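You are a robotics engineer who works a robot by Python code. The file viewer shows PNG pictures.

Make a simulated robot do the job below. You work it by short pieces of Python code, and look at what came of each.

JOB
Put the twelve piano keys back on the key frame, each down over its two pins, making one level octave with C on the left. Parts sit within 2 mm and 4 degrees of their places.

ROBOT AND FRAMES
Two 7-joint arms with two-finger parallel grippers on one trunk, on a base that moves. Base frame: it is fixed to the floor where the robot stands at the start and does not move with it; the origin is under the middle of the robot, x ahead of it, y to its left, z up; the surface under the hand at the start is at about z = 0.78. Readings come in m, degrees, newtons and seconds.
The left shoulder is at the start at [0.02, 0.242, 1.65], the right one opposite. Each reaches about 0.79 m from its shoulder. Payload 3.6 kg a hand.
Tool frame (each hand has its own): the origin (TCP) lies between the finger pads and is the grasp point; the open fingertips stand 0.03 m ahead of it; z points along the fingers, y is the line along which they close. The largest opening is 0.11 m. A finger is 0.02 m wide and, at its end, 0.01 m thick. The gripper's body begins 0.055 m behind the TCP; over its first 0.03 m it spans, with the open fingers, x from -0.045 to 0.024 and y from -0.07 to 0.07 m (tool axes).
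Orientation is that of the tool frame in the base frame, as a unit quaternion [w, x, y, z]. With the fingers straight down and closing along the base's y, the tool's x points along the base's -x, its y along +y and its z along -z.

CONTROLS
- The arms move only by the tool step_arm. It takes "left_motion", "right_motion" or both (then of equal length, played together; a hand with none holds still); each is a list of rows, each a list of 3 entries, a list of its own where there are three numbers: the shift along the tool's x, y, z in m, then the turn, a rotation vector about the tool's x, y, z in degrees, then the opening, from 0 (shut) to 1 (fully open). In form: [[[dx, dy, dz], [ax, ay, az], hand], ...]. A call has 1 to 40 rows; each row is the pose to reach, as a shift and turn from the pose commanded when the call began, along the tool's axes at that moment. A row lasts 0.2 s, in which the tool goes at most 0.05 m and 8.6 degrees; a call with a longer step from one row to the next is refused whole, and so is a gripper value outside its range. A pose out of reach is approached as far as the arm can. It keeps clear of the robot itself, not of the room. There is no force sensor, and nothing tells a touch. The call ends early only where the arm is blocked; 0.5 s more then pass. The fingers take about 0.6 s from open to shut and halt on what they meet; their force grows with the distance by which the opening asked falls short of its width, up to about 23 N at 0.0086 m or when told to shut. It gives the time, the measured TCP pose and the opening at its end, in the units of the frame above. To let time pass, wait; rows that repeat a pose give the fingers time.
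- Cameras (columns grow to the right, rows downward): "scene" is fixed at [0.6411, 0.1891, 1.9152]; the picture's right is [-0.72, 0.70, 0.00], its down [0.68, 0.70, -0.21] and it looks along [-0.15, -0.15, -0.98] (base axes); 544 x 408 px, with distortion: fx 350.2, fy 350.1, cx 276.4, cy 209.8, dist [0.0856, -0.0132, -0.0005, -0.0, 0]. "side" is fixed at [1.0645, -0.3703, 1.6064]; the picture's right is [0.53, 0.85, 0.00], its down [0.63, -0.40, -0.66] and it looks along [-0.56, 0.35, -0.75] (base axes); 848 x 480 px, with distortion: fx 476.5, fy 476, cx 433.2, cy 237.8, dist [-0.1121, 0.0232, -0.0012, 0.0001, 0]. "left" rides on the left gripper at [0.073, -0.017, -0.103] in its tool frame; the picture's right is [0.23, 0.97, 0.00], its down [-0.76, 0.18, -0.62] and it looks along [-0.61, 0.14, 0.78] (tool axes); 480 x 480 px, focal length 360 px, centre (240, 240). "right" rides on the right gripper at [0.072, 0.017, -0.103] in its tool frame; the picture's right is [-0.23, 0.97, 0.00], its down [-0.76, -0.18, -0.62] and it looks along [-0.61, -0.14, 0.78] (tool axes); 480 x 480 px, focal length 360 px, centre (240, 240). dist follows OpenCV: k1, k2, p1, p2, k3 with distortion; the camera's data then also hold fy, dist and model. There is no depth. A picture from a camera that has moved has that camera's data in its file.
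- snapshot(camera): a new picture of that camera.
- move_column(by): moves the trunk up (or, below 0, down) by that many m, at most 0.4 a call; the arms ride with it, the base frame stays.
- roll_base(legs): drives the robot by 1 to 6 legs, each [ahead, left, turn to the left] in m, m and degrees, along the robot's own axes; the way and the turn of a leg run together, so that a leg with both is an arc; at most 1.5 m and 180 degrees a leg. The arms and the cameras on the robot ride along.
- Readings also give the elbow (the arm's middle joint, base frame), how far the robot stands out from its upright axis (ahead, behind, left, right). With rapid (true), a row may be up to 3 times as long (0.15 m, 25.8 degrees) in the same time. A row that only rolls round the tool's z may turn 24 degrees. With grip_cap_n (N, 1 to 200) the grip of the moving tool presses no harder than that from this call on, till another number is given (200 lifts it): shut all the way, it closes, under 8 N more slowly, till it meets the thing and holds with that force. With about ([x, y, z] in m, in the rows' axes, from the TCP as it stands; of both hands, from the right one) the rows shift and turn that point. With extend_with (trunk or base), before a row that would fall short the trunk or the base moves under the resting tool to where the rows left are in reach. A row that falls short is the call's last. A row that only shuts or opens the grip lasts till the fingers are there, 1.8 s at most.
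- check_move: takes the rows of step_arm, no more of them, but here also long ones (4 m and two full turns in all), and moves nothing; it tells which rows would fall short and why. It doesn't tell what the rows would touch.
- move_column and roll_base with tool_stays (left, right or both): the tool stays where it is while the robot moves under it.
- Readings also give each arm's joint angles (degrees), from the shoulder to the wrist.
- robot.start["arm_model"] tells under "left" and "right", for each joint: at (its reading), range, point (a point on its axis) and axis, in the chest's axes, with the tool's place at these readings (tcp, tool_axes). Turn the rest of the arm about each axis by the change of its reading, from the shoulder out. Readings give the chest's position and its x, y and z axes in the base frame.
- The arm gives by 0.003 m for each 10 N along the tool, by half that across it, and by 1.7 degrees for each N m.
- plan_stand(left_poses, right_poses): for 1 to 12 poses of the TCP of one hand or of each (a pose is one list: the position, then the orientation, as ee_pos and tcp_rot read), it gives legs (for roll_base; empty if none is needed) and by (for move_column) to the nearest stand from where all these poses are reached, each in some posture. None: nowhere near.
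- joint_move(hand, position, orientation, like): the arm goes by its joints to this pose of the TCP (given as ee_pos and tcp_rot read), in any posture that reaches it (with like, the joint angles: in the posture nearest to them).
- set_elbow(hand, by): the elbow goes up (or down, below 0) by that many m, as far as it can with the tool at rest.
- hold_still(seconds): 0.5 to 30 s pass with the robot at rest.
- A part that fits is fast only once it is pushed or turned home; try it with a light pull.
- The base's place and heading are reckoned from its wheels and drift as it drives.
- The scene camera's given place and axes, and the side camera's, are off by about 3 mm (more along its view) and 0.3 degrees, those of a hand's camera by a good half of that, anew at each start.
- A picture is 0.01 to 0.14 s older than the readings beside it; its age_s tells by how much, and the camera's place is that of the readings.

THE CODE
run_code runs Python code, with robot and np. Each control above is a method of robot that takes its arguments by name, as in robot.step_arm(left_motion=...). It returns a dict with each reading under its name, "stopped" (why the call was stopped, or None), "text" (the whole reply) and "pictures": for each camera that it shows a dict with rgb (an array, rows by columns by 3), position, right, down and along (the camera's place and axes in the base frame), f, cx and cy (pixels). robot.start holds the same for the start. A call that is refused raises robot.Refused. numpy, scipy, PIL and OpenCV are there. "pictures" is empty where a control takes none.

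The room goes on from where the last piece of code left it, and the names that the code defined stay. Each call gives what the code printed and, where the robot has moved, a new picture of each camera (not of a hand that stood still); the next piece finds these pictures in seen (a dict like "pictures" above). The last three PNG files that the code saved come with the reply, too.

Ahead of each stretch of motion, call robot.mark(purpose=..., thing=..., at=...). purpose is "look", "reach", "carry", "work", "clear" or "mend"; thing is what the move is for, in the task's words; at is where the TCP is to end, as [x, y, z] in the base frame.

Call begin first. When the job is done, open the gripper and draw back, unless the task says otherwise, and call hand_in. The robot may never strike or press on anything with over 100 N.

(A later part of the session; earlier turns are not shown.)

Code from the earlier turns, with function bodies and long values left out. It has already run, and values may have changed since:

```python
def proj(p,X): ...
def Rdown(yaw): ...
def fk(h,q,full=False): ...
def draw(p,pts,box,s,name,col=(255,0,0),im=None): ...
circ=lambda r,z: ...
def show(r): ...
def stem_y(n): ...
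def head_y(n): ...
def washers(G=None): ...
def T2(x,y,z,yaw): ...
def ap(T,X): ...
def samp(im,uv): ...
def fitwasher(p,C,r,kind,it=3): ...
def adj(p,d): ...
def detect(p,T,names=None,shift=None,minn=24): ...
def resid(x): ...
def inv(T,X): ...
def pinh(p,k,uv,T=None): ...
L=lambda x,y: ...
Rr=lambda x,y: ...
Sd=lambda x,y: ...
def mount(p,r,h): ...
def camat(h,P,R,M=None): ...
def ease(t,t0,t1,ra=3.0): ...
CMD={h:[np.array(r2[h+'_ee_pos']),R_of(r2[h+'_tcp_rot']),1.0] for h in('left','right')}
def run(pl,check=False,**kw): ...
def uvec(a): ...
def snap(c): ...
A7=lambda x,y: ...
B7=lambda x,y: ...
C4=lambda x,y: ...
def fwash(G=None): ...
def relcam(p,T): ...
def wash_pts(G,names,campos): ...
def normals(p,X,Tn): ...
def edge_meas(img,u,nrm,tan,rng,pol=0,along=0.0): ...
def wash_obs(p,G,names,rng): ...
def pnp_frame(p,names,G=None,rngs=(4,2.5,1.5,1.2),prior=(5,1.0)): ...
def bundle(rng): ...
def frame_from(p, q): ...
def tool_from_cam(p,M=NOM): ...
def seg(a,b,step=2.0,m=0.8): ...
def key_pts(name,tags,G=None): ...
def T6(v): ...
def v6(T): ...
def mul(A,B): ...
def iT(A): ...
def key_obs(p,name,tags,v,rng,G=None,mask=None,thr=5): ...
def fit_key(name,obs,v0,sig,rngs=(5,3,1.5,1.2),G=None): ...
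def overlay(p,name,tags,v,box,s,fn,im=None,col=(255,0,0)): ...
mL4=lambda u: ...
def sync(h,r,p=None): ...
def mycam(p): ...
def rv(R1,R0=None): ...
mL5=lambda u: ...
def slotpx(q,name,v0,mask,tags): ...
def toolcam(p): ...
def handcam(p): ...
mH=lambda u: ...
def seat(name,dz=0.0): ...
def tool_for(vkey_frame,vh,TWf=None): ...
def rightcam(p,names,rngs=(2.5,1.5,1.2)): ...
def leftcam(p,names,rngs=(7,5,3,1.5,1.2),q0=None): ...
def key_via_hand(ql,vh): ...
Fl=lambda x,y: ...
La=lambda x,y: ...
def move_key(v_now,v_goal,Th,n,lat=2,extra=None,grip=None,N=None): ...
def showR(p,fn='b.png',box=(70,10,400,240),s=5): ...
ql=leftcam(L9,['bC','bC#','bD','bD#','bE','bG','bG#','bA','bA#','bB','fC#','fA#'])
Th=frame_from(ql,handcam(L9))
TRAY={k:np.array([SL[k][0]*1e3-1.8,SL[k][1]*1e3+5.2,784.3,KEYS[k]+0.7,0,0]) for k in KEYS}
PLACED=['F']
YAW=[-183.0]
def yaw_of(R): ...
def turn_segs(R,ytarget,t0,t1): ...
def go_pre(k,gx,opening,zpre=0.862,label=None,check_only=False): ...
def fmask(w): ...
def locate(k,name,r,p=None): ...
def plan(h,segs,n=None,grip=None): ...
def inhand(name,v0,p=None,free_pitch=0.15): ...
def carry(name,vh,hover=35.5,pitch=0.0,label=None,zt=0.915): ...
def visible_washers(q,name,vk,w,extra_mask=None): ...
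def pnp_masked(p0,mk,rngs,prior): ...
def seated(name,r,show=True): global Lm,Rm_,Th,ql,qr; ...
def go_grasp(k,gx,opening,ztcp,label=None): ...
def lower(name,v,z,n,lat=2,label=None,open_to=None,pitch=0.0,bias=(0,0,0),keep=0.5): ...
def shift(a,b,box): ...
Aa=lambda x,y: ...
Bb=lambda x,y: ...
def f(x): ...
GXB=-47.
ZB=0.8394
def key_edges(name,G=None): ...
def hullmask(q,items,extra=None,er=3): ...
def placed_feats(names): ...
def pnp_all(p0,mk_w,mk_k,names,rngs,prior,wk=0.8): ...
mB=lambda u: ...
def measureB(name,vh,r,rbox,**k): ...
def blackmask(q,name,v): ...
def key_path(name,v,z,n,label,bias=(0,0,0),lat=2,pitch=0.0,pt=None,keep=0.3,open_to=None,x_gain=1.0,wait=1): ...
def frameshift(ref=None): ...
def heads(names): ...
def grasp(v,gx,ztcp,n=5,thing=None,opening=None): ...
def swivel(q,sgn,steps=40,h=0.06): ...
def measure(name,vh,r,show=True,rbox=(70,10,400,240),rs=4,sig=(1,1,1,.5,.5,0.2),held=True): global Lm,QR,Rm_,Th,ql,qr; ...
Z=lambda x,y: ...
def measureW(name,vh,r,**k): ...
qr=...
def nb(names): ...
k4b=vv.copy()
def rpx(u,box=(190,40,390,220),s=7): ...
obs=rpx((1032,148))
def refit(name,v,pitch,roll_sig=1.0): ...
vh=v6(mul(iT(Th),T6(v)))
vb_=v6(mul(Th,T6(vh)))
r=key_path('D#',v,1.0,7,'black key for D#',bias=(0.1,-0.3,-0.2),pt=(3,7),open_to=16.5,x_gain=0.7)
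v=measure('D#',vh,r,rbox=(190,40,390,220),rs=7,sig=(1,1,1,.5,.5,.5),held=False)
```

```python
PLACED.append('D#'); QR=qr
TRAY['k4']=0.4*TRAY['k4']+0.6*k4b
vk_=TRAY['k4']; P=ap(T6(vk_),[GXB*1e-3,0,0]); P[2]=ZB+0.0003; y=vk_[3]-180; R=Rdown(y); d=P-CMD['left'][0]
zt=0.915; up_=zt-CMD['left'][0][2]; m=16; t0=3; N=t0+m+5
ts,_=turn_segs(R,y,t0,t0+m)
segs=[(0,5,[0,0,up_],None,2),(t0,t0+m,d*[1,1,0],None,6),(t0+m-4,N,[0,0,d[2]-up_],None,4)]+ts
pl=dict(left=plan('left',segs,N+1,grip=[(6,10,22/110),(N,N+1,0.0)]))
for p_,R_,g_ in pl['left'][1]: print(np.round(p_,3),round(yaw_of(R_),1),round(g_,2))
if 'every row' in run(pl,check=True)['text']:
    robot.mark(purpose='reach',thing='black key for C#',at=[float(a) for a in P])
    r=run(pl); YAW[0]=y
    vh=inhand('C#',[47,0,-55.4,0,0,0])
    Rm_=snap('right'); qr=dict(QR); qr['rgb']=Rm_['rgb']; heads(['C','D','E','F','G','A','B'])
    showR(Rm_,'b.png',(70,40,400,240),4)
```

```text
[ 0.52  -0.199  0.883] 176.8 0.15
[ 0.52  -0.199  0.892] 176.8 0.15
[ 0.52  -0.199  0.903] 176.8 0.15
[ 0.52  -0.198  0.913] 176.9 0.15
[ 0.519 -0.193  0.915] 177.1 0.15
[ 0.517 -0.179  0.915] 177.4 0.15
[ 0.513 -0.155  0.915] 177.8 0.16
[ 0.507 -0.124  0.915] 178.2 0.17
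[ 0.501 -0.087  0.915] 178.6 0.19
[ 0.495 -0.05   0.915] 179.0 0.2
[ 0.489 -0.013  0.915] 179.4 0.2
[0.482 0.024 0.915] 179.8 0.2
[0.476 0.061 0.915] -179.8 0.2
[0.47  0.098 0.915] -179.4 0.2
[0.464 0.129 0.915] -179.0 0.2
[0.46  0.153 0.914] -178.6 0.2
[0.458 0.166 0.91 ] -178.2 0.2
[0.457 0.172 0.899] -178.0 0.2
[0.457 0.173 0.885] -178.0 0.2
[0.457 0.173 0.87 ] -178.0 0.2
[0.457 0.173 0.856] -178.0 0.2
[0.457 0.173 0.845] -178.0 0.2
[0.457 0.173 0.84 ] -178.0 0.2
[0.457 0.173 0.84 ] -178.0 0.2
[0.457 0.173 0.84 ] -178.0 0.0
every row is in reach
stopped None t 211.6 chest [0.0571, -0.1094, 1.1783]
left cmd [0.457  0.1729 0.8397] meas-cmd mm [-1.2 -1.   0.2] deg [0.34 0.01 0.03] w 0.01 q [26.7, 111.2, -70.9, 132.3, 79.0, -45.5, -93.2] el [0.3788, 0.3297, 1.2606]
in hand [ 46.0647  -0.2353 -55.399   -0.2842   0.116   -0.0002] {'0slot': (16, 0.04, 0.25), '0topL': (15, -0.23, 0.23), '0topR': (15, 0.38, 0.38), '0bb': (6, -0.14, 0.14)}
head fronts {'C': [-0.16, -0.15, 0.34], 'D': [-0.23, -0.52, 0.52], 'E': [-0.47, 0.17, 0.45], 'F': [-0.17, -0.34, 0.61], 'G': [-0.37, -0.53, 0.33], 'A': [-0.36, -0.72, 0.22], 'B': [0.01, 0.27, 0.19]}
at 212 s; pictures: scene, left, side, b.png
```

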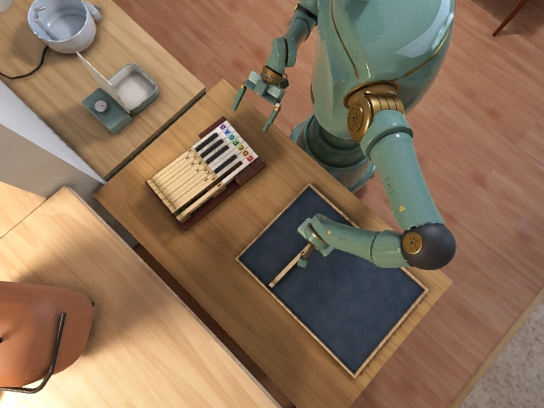

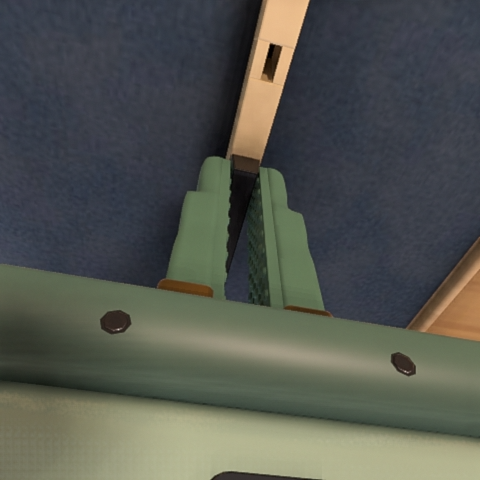

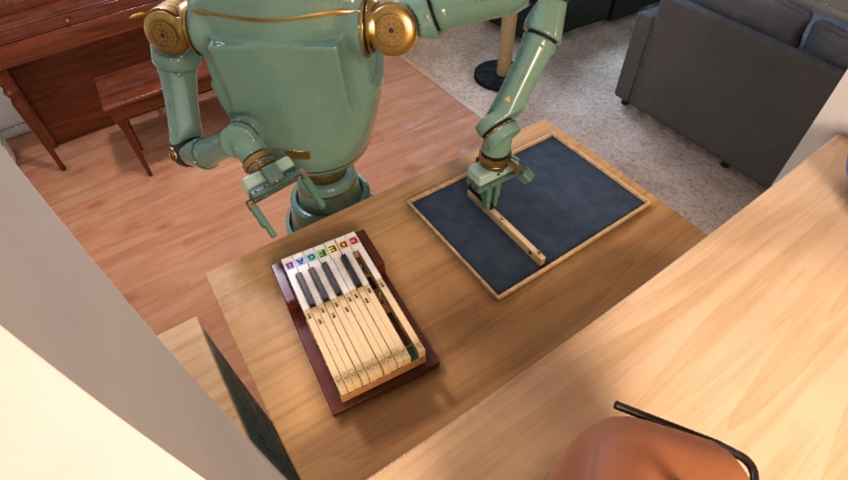

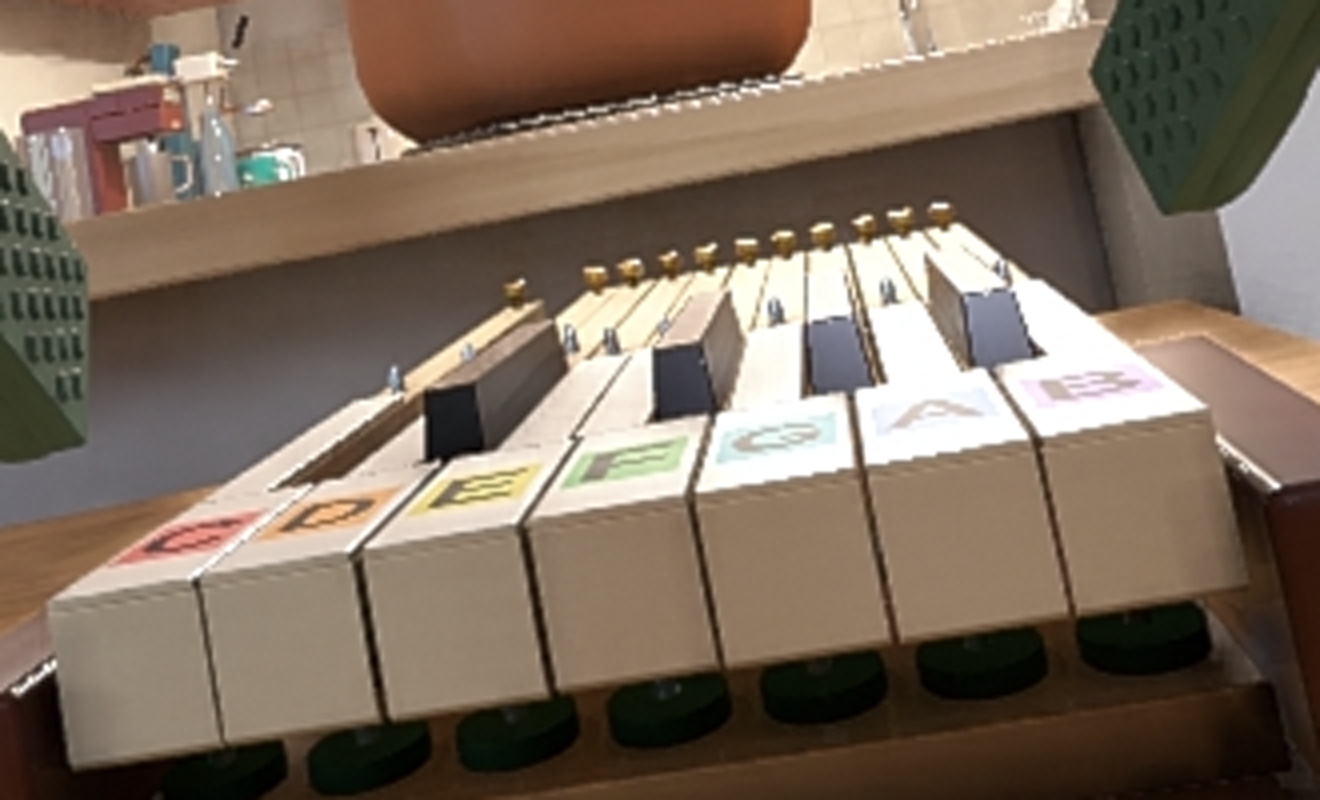

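```python
g=seat('C#',37); g[4]=-2.5; g[0]-=0.5; g[1]-=0.7
P,R=tool_for(g,vh); d=P-CMD['left'][0]; y=yaw_of(R); y=y-360*np.round((y+183)/360)
zt=0.940; up_=zt-CMD['left'][0][2]; t0=3; m=17
ts,_=turn_segs(R,y,t0+1,t0+m)
segs=[(0,7,[0,0,up_],None,3),(t0,t0+m,d*[1,1,0],None,6),(t0+m-3,t0+m+2,[0,0,d[2]-up_],None)]+ts
pl=dict(left=plan('left',segs))
if 'every row' in run(pl,check=True)['text']:
    robot.mark(purpose='carry',thing='black key for C#',at=[float(a) for a in P])
    r=run(pl); YAW[0]=y
    vh=inhand('C#',vh)
    v=measure('C#',vh,r,rbox=(190,40,390,220),rs=7,sig=(1,1,1.5,.5,1.0,2.0))
    nb(['C','D'])
```

```text
every row is in reach
stopped None t 216.4 chest [0.057, -0.1096, 1.1781]
left cmd [ 0.5219 -0.171   0.915 ] meas-cmd mm [ 0.7 -3.2 -1. ] deg [ 0.14 -0.13  0.13] w 0.01 q [-54.6, 144.4, 40.6, 110.1, 115.0, -62.1, -66.3] el [0.514, 0.064, 1.2746]
in hand [ 46.0757   0.0072 -55.3984  -0.0009   0.2199  -0.0002] {'0slot': (16, 0.08, 0.13), '0topL': (15, -0.13, 0.19), '0topR': (14, 0.22, 0.52), '0bb': (6, -0.11, 0.11)}
left pnp [-0.11  0.84  0.1  -0.18 -0.46  0.15] (5, 233) {'F:slot': -0.01, 'F:end': 0.7, 'F:wL': -0.14, 'A:slot': -0.0, 'A:end': -0.28, 'B:wR': -0.02, 'G:slot': 0.1, 'G:end': -0.0, 'G#:slot': 0.25, 'G#:end': 0.19, 'E:slot': -0.12, 'E:end': -0.03, 'E:wR': -0.31, 'D:end': 0.37, 'D:slot': -0.35, 'C:slot': 0.15, 'C:end': 0.12, 'C:wL': 0.3, 'F#:slot': -0.25, 'F#:end': -0.03, 'D#:slot': 0.09, 'D#:end': -0.45}
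right pnp [ 0.13  0.13  0.09  0.    0.01 -0.01] (139, 0.08)
by hand [ 0.69 -0.15 37.01  0.44 -2.85 -0.19]
joint   [ 0.36 -0.48 36.45  0.14 -2.08 -0.82] {'0slot': (16, 0.01, 0.15), '0bb': (6, -0.04, 0.04), '1fvL': (10, 0.11, 0.12), '1fvR': (9, -0.21, 0.21), '1fb': (6, -0.33, 0.33), '1ft': (6, 0.24, 0.24)}
front pin offset [ 0.43 -0.73 32.83]
{'mug': [0.68, 0.23], 'letter': [0.68, 1.88], 'cheekL': [12.61, -7.19], 'cheekR': [0.87, 1.58]}
C [ 0.12  0.17 -0.    0.01 -0.    0.01] y at -100,20,165: [np.float64(0.16), np.float64(0.18), np.float64(0.2)]
D [ 0.36 -0.3  -0.   -0.05  0.    0.02] y at -100,20,165: [np.float64(-0.21), np.float64(-0.31), np.float64(-0.44)]
at 216 s; pictures: scene, left, side, a.png, b.png
```

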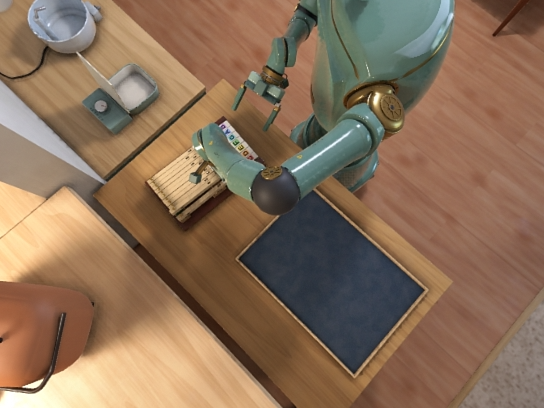

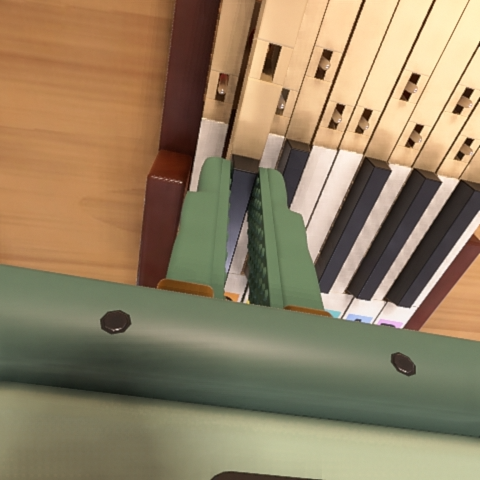

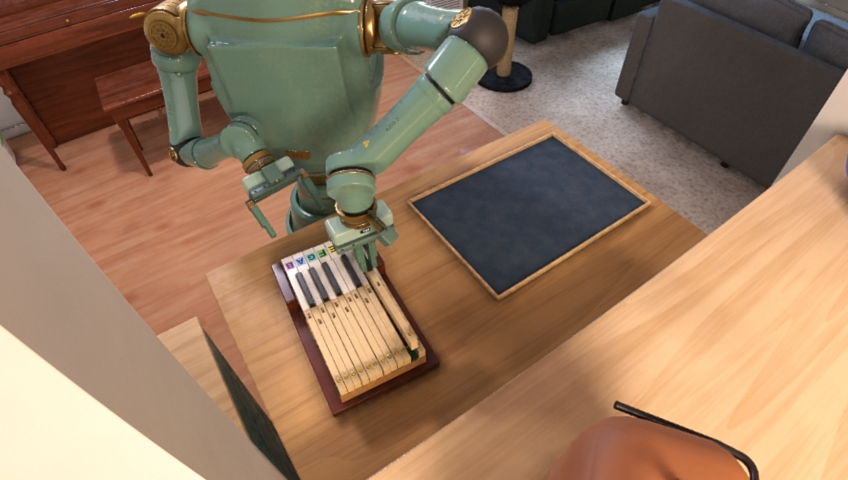

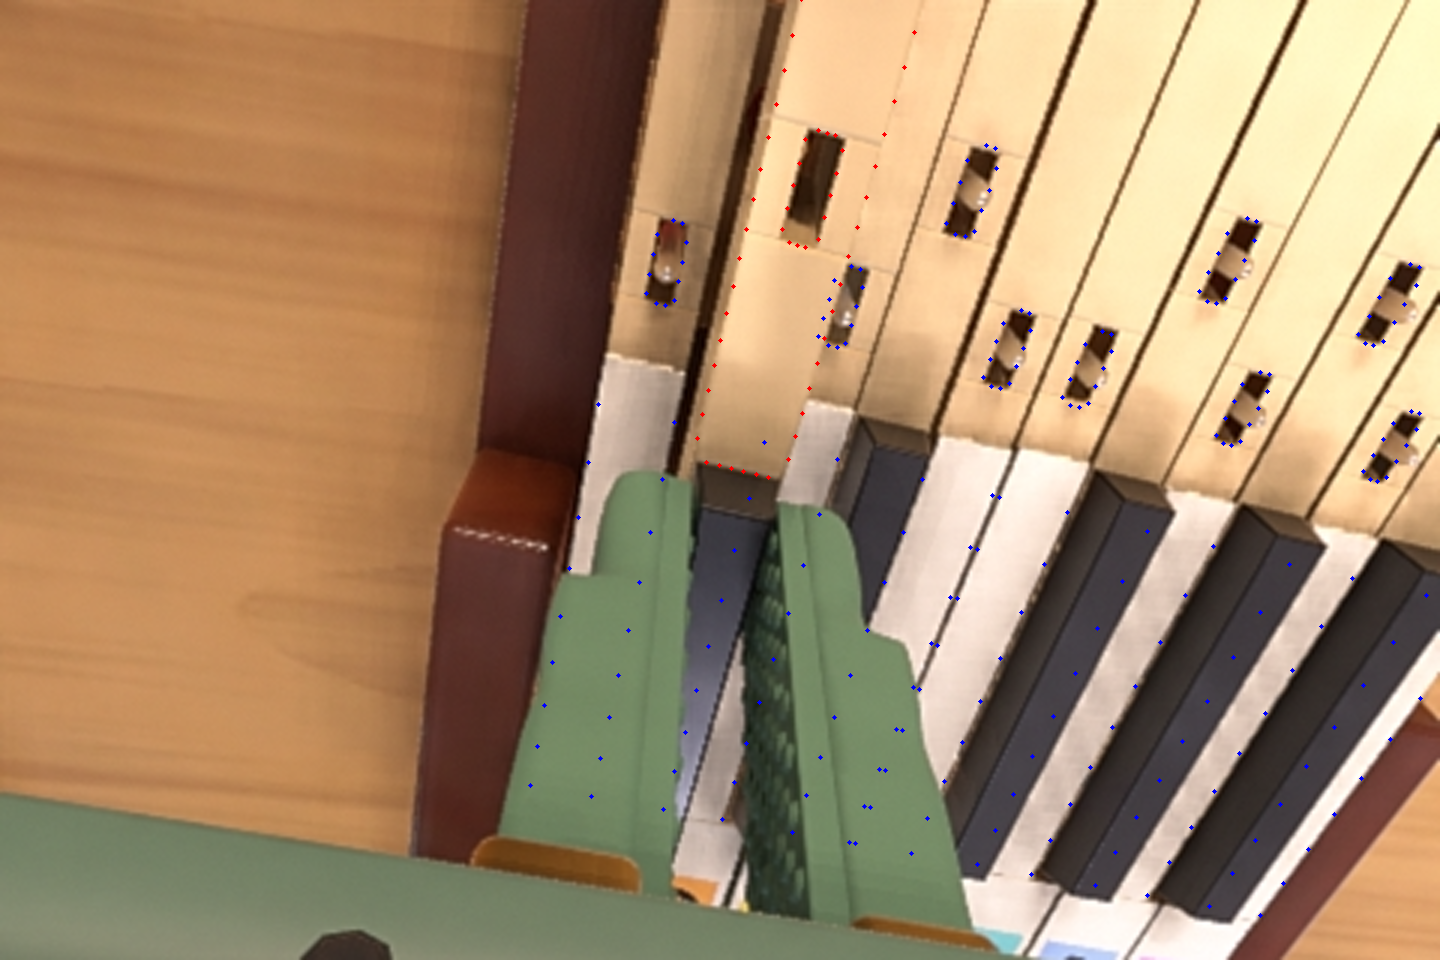

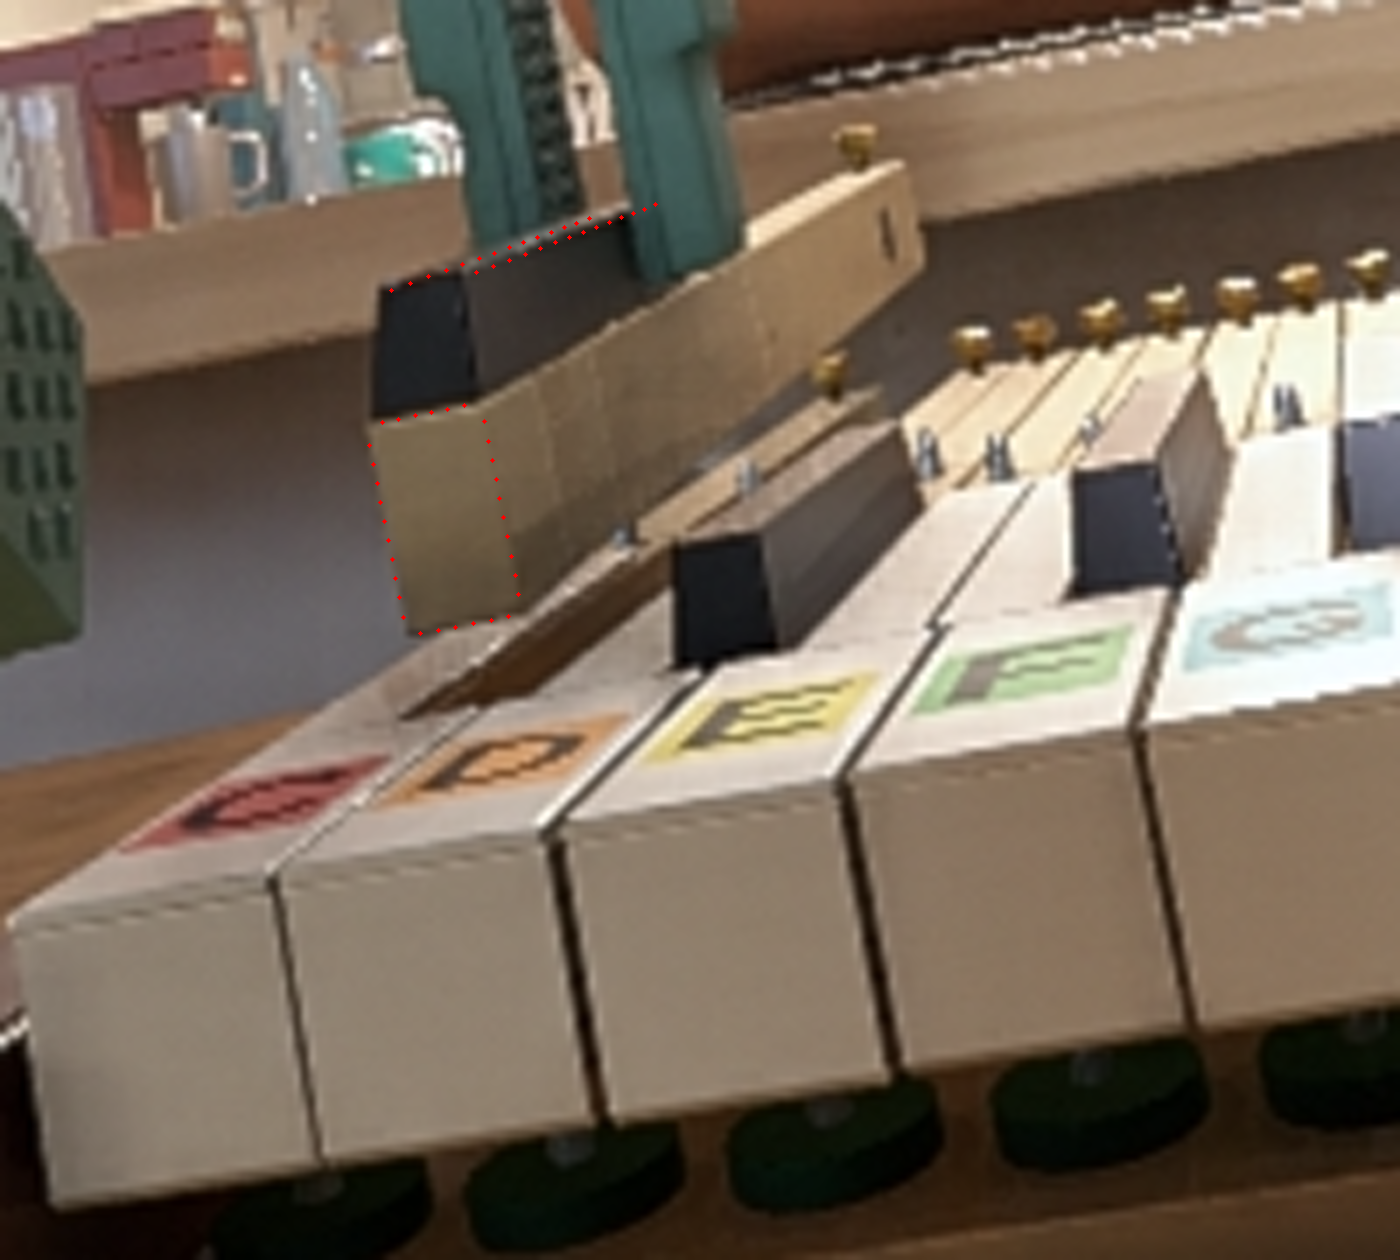

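```python
vb_=v6(mul(Th,T6(vh))); obs=rpx((903,161))+[0,0.14]
for nm_,vv in (('joint',v),('hand',vb_)): print(nm_,proj(qr,ap(T6(vv),[0.145,-0.00622,0.0218])),obs)
for pt_ in (-2.3,-2.5,-2.7): refit('C#',v,pt_)
qq=np.array(r['left_joint angles']); Rch=np.array(r['chest axes']).T
p_,R_,pts,axs=fk('left',qq,True); J=np.r_[np.cross(axs,p_-pts).T,0.3*axs.T]; print('sv',np.round(np.linalg.svd(J)[1],3))
print('dq for 36 mm down',np.round(np.degrees(np.linalg.pinv(J)@np.r_[Rch.T@[0,0,-0.036],0,0,0]),1))
print('dq for 60 mm up',np.round(np.degrees(np.linalg.pinv(J)@np.r_[Rch.T@[0,0,0.06],0,0,0]),1))
print(robot.check_move(left_motion=[[[0,0,0.012],[0,0,0],0.0],[[0,0,0.036],[0,0,0],0.0],[[0,0,0.0],[0,0,0],0.0],[[0,0,-0.04],[0,0,0],0.0],[[0,0,-0.08],[0,0,0],0.0]])['text'])
print(r['text'])
```

```text
joint [259.8079 194.5604] [260.4286 196.5686]
hand [260.6777 196.1093] [260.4286 196.5686]
refit [ 0.51 -0.46 36.84  0.13 -2.3  -0.89] {'0slot': (16, -0.0, 0.18), '0bb': (6, 0.02, 0.04), '1fvL': (10, 0.13, 0.16), '1fvR': (9, -0.18, 0.18), '1fb': (6, -0.28, 0.28), '1ft': (6, 0.34, 0.34)} rear [259.9374 195.2049]
refit [ 0.67 -0.4  37.21  0.13 -2.49 -0.86] {'0slot': (16, -0.0, 0.21), '0bb': (6, 0.05, 0.06), '1fvL': (10, 0.14, 0.15), '1fvR': (9, -0.17, 0.17), '1fb': (6, -0.24, 0.24), '1ft': (6, 0.41, 0.41)} rear [260.0709 195.7869]
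refit [ 0.83 -0.34 37.59  0.13 -2.69 -0.81] {'0slot': (16, -0.01, 0.22), '0bb': (6, 0.07, 0.07), '1fvL': (10, 0.13, 0.14), '1fvR': (9, -0.16, 0.16), '1fb': (6, -0.22, 0.22), '1ft': (6, 0.47, 0.47)} rear [260.2054 196.379 ]
sv [0.772 0.61  0.505 0.214 0.177 0.099]
dq for 36 mm down [-5.1  1.2 -0.8 -1.6 -5.6  3.9  1.1]
dq for 60 mm up [ 8.5 -1.9  1.4  2.7  9.3 -6.5 -1.8]
every row is in reach
time_s: 216.4
left_ee_pos: [0.5226, -0.1742, 0.914]
left_tcp_rot: [0.001, 0.999, -0.023, 0.025]
left_width: 0.01
left_joint angles: [-54.6, 144.4, 40.6, 110.1, 115.0, -62.1, -66.3]
left_elbow: [0.514, 0.064, 1.2746]
right_ee_pos: [0.3188, -0.2481, 0.9012]
right_tcp_rot: [0.48, -0.083, 0.872, 0.047]
right_width: 0.11
right_joint angles: [14.5, 16.1, -55.3, 134.0, 22.7, -79.2, 38.5]
right_elbow: [-0.0695, -0.3938, 0.8699]
left joints allow a turn about the tool's z of: [110.0, -240.0]
trunk travel left (down, up): [-0.29, 0.473]
robot x, y, heading: [0.0125, -0.0758, -36.2]
stands out: [0.54, 0.31, 0.484, 0.381]
chest position: [0.057, -0.1096, 1.1781]
chest axes: [[0.7972, -0.5832, -0.156], [0.5904, 0.8071, 0.0], [0.1259, -0.0921, 0.9878]]
at 216 s; pictures: scene, side
```

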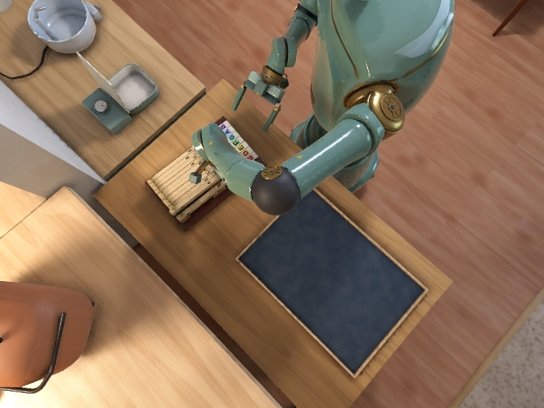

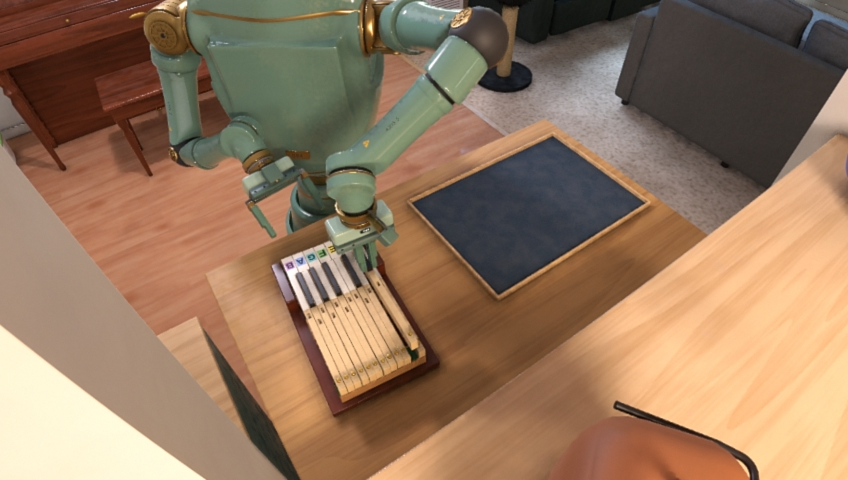

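```python
v=refit('C#',v,-2.72); vh=v6(mul(iT(Th),T6(v)))
r=key_path('C#',v,22,7,'black key for C#',bias=(0.3,0.0,-0.02),lat=3,pitch=-2.3,keep=0.25)
v=measure('C#',vh,r,rbox=(190,40,390,220),rs=7,sig=(1,1,1,.5,.2,.3))
```

```text
refit [ 0.84 -0.34 37.63  0.13 -2.71 -0.81] {'0slot': (16, -0.02, 0.22), '0bb': (6, 0.07, 0.07), '1fvL': (10, 0.13, 0.14), '1fvR': (9, -0.16, 0.16), '1fb': (6, -0.21, 0.21), '1ft': (6, 0.48, 0.48)} rear [260.2181 196.4382]
change [ -0.54   0.34 -15.63  -0.15   0.41   0.6 ]
stopped None t 218.0 chest [0.0572, -0.1096, 1.1781]
left cmd [ 0.5216 -0.1711  0.8998] meas-cmd mm [-0.6 -2.6 -2.7] deg [-0.13 -0.17  0.27] w 0.01 q [-56.8, 145.2, 40.3, 109.1, 113.6, -60.7, -66.3] el [0.5146, 0.0544, 1.2639]
left pnp [-0.41  1.19 -0.37 -0.36 -0.28  0.21] (0, 204) {'F:slot': 0.02, 'F:end': 0.69, 'F:wL': -0.11, 'B:wR': 0.03, 'G:slot': 0.34, 'G:end': -0.07, 'E:slot': -0.12, 'E:end': -0.07, 'E:wR': -0.29, 'D:slot': -0.3, 'D:end': 0.37, 'C:slot': 0.13, 'C:end': 0.08, 'C:wL': 0.36, 'F#:slot': -0.17, 'F#:end': -0.12, 'D#:slot': 0.1, 'D#:end': -0.49}
right pnp [ 0.15  0.09  0.   -0.01  0.01 -0.  ] (138, 0.09)
by hand [-0.61 -0.13 21.62  0.05 -2.12 -0.39]
joint   [-0.76 -0.15 21.24  0.14 -1.99 -0.39] {'0slot': (16, -0.01, 0.15), '0bb': (6, 0.04, 0.07), '1fvL': (7, -0.03, 0.09), '1fvR': (6, 0.06, 0.07), '1ft': (6, 0.02, 0.09)}
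front pin offset [-0.7  -0.39 17.77]
{'mug': [0.81, 0.31], 'letter': [0.75, 2.11], 'cheekL': [12.62, -6.68], 'cheekR': [0.86, 1.73]}
at 218 s; pictures: scene, left, side, a.png, b.png
```

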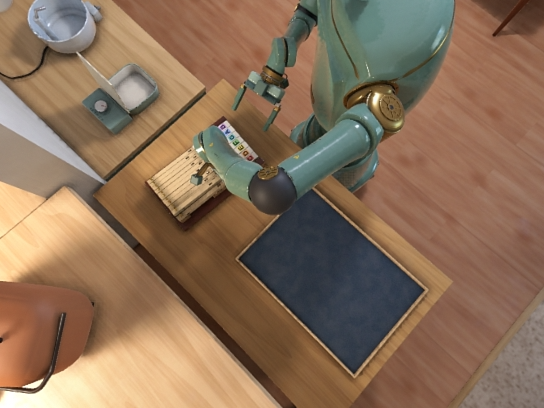

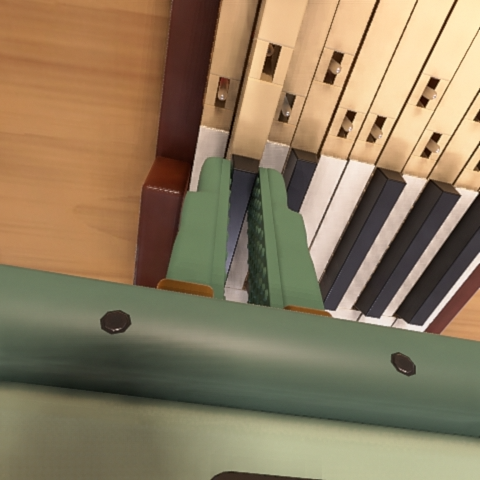

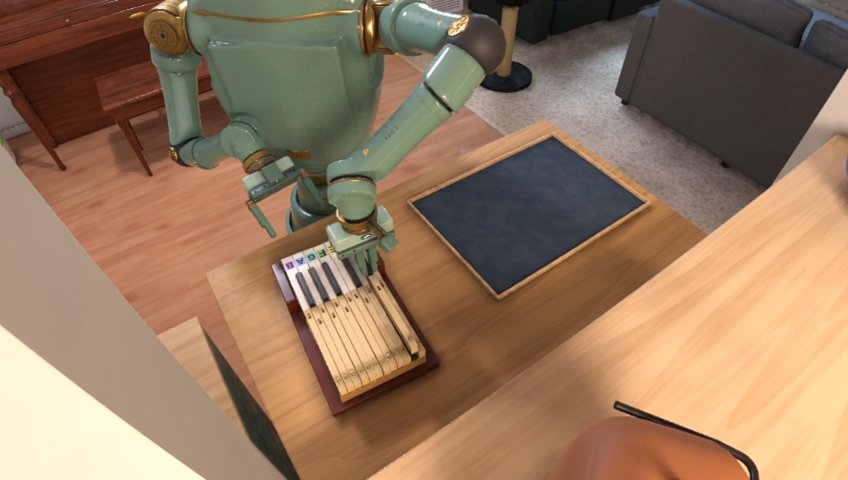

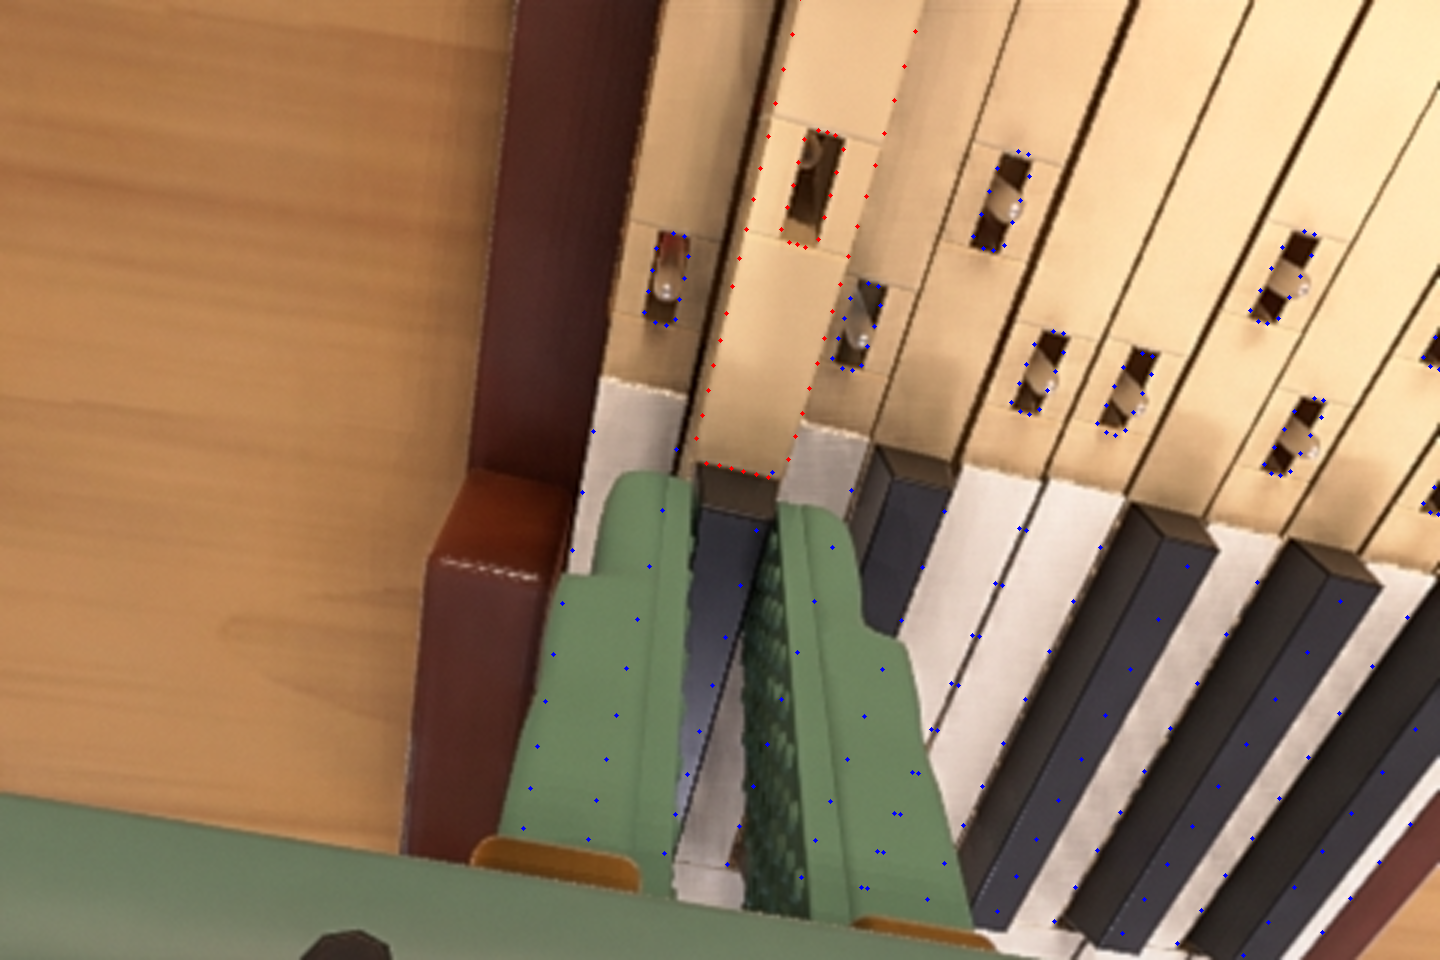

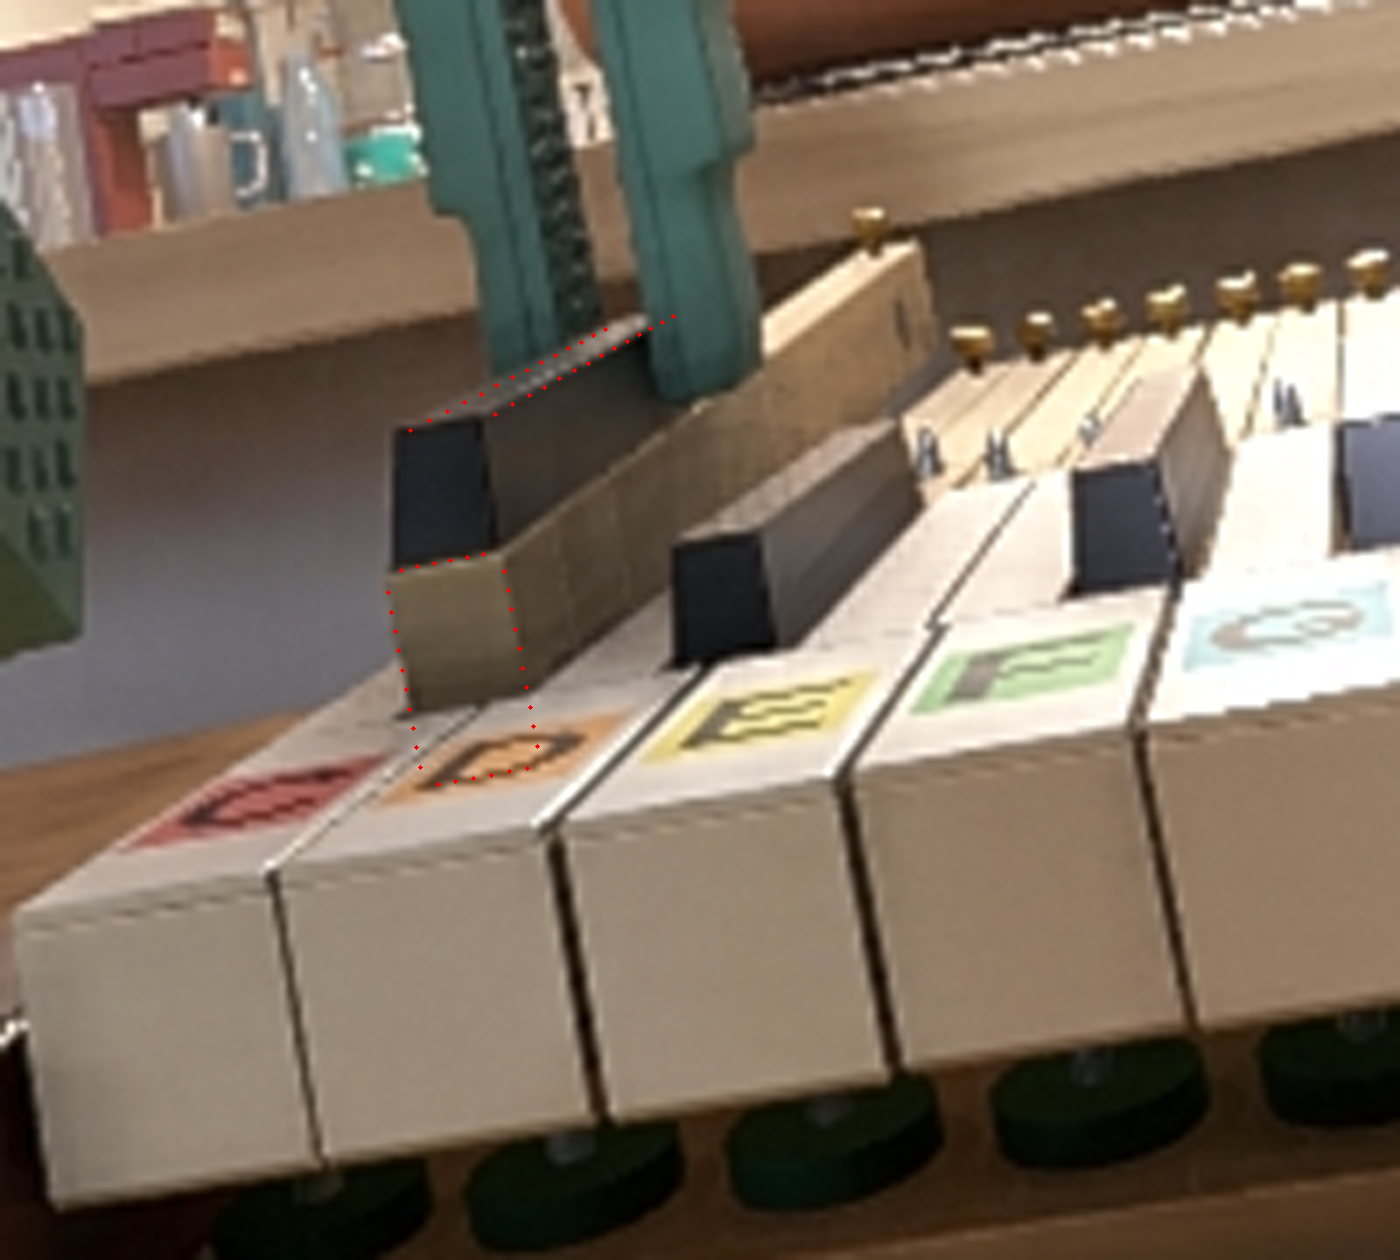

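```python
vb_=v6(mul(Th,T6(vh))); v=0.5*(v+vb_); print(np.round(v-seat('C#'),2))
r=key_path('C#',v,1.5,7,'black key for C#',bias=(0.2,-0.05,-0.02),pt=(3,7),open_to=16.5,x_gain=0.8)
v=measure('C#',vh,r,rbox=(190,40,390,220),rs=7,sig=(1,1,1,.5,.5,.5),held=False)
heads(['C','D','E','F','G','A','B'])
```

```text
[-0.69 -0.14 21.43  0.09 -2.06 -0.39]
change [  0.71   0.09 -19.93  -0.11   2.06   0.27]
stopped None t 220.4 chest [0.0572, -0.1096, 1.1781]
left cmd [ 0.5242 -0.1713  0.8815] meas-cmd mm [-1.7 -1.2 -2. ] deg [ 0.35 -0.05 -0.07] w 0.0169 q [-60.1, 145.7, 40.7, 106.0, 115.1, -60.2, -69.7] el [0.5185, 0.049, 1.2505]
left pnp [-0.73  1.07 -0.32 -0.23 -0.14  0.02] (0, 171) {'F:slot': 0.01, 'F:end': 0.7, 'F:wL': -0.14, 'G:slot': 0.25, 'G:end': -0.03, 'E:slot': -0.08, 'E:end': -0.07, 'E:wR': -0.35, 'D:slot': -0.25, 'D:end': 0.33, 'C:slot': 0.18, 'C:end': 0.1, 'F#:slot': -0.1, 'F#:end': -0.06, 'D#:slot': 0.15, 'D#:end': -0.48}
right pnp [ 0.07  0.09 -0.01 -0.    0.01 -0.02] (137, 0.09)
joint   [-0.5   0.02  0.12 -0.09  0.45 -0.03] {'0slot': (16, -0.08, 0.2), '0topL': (15, -0.16, 0.16), '0topR': (15, 0.26, 0.26), '0bb': (6, 0.07, 0.07), '1btL': (12, -0.1, 0.25), '1btR': (14, 0.05, 0.09)}
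front pin offset [-0.5   0.19  0.9 ]
{'mug': [0.69, -0.16], 'letter': [0.85, 2.16], 'cheekL': [3.37, -1.07], 'cheekR': [0.94, 1.82]}
head fronts {'C': [-0.23, -0.55, 0.34], 'D': [-0.23, 0.39, 0.44], 'E': [-0.33, 0.29, 0.47], 'F': [-0.19, -0.15, 0.66], 'G': [-0.36, -0.3, 0.38], 'A': [-0.34, -0.56, 0.29], 'B': [-0.15, -0.47, 0.33]}
at 220 s; pictures: scene, left, side, a.png, b.png
```

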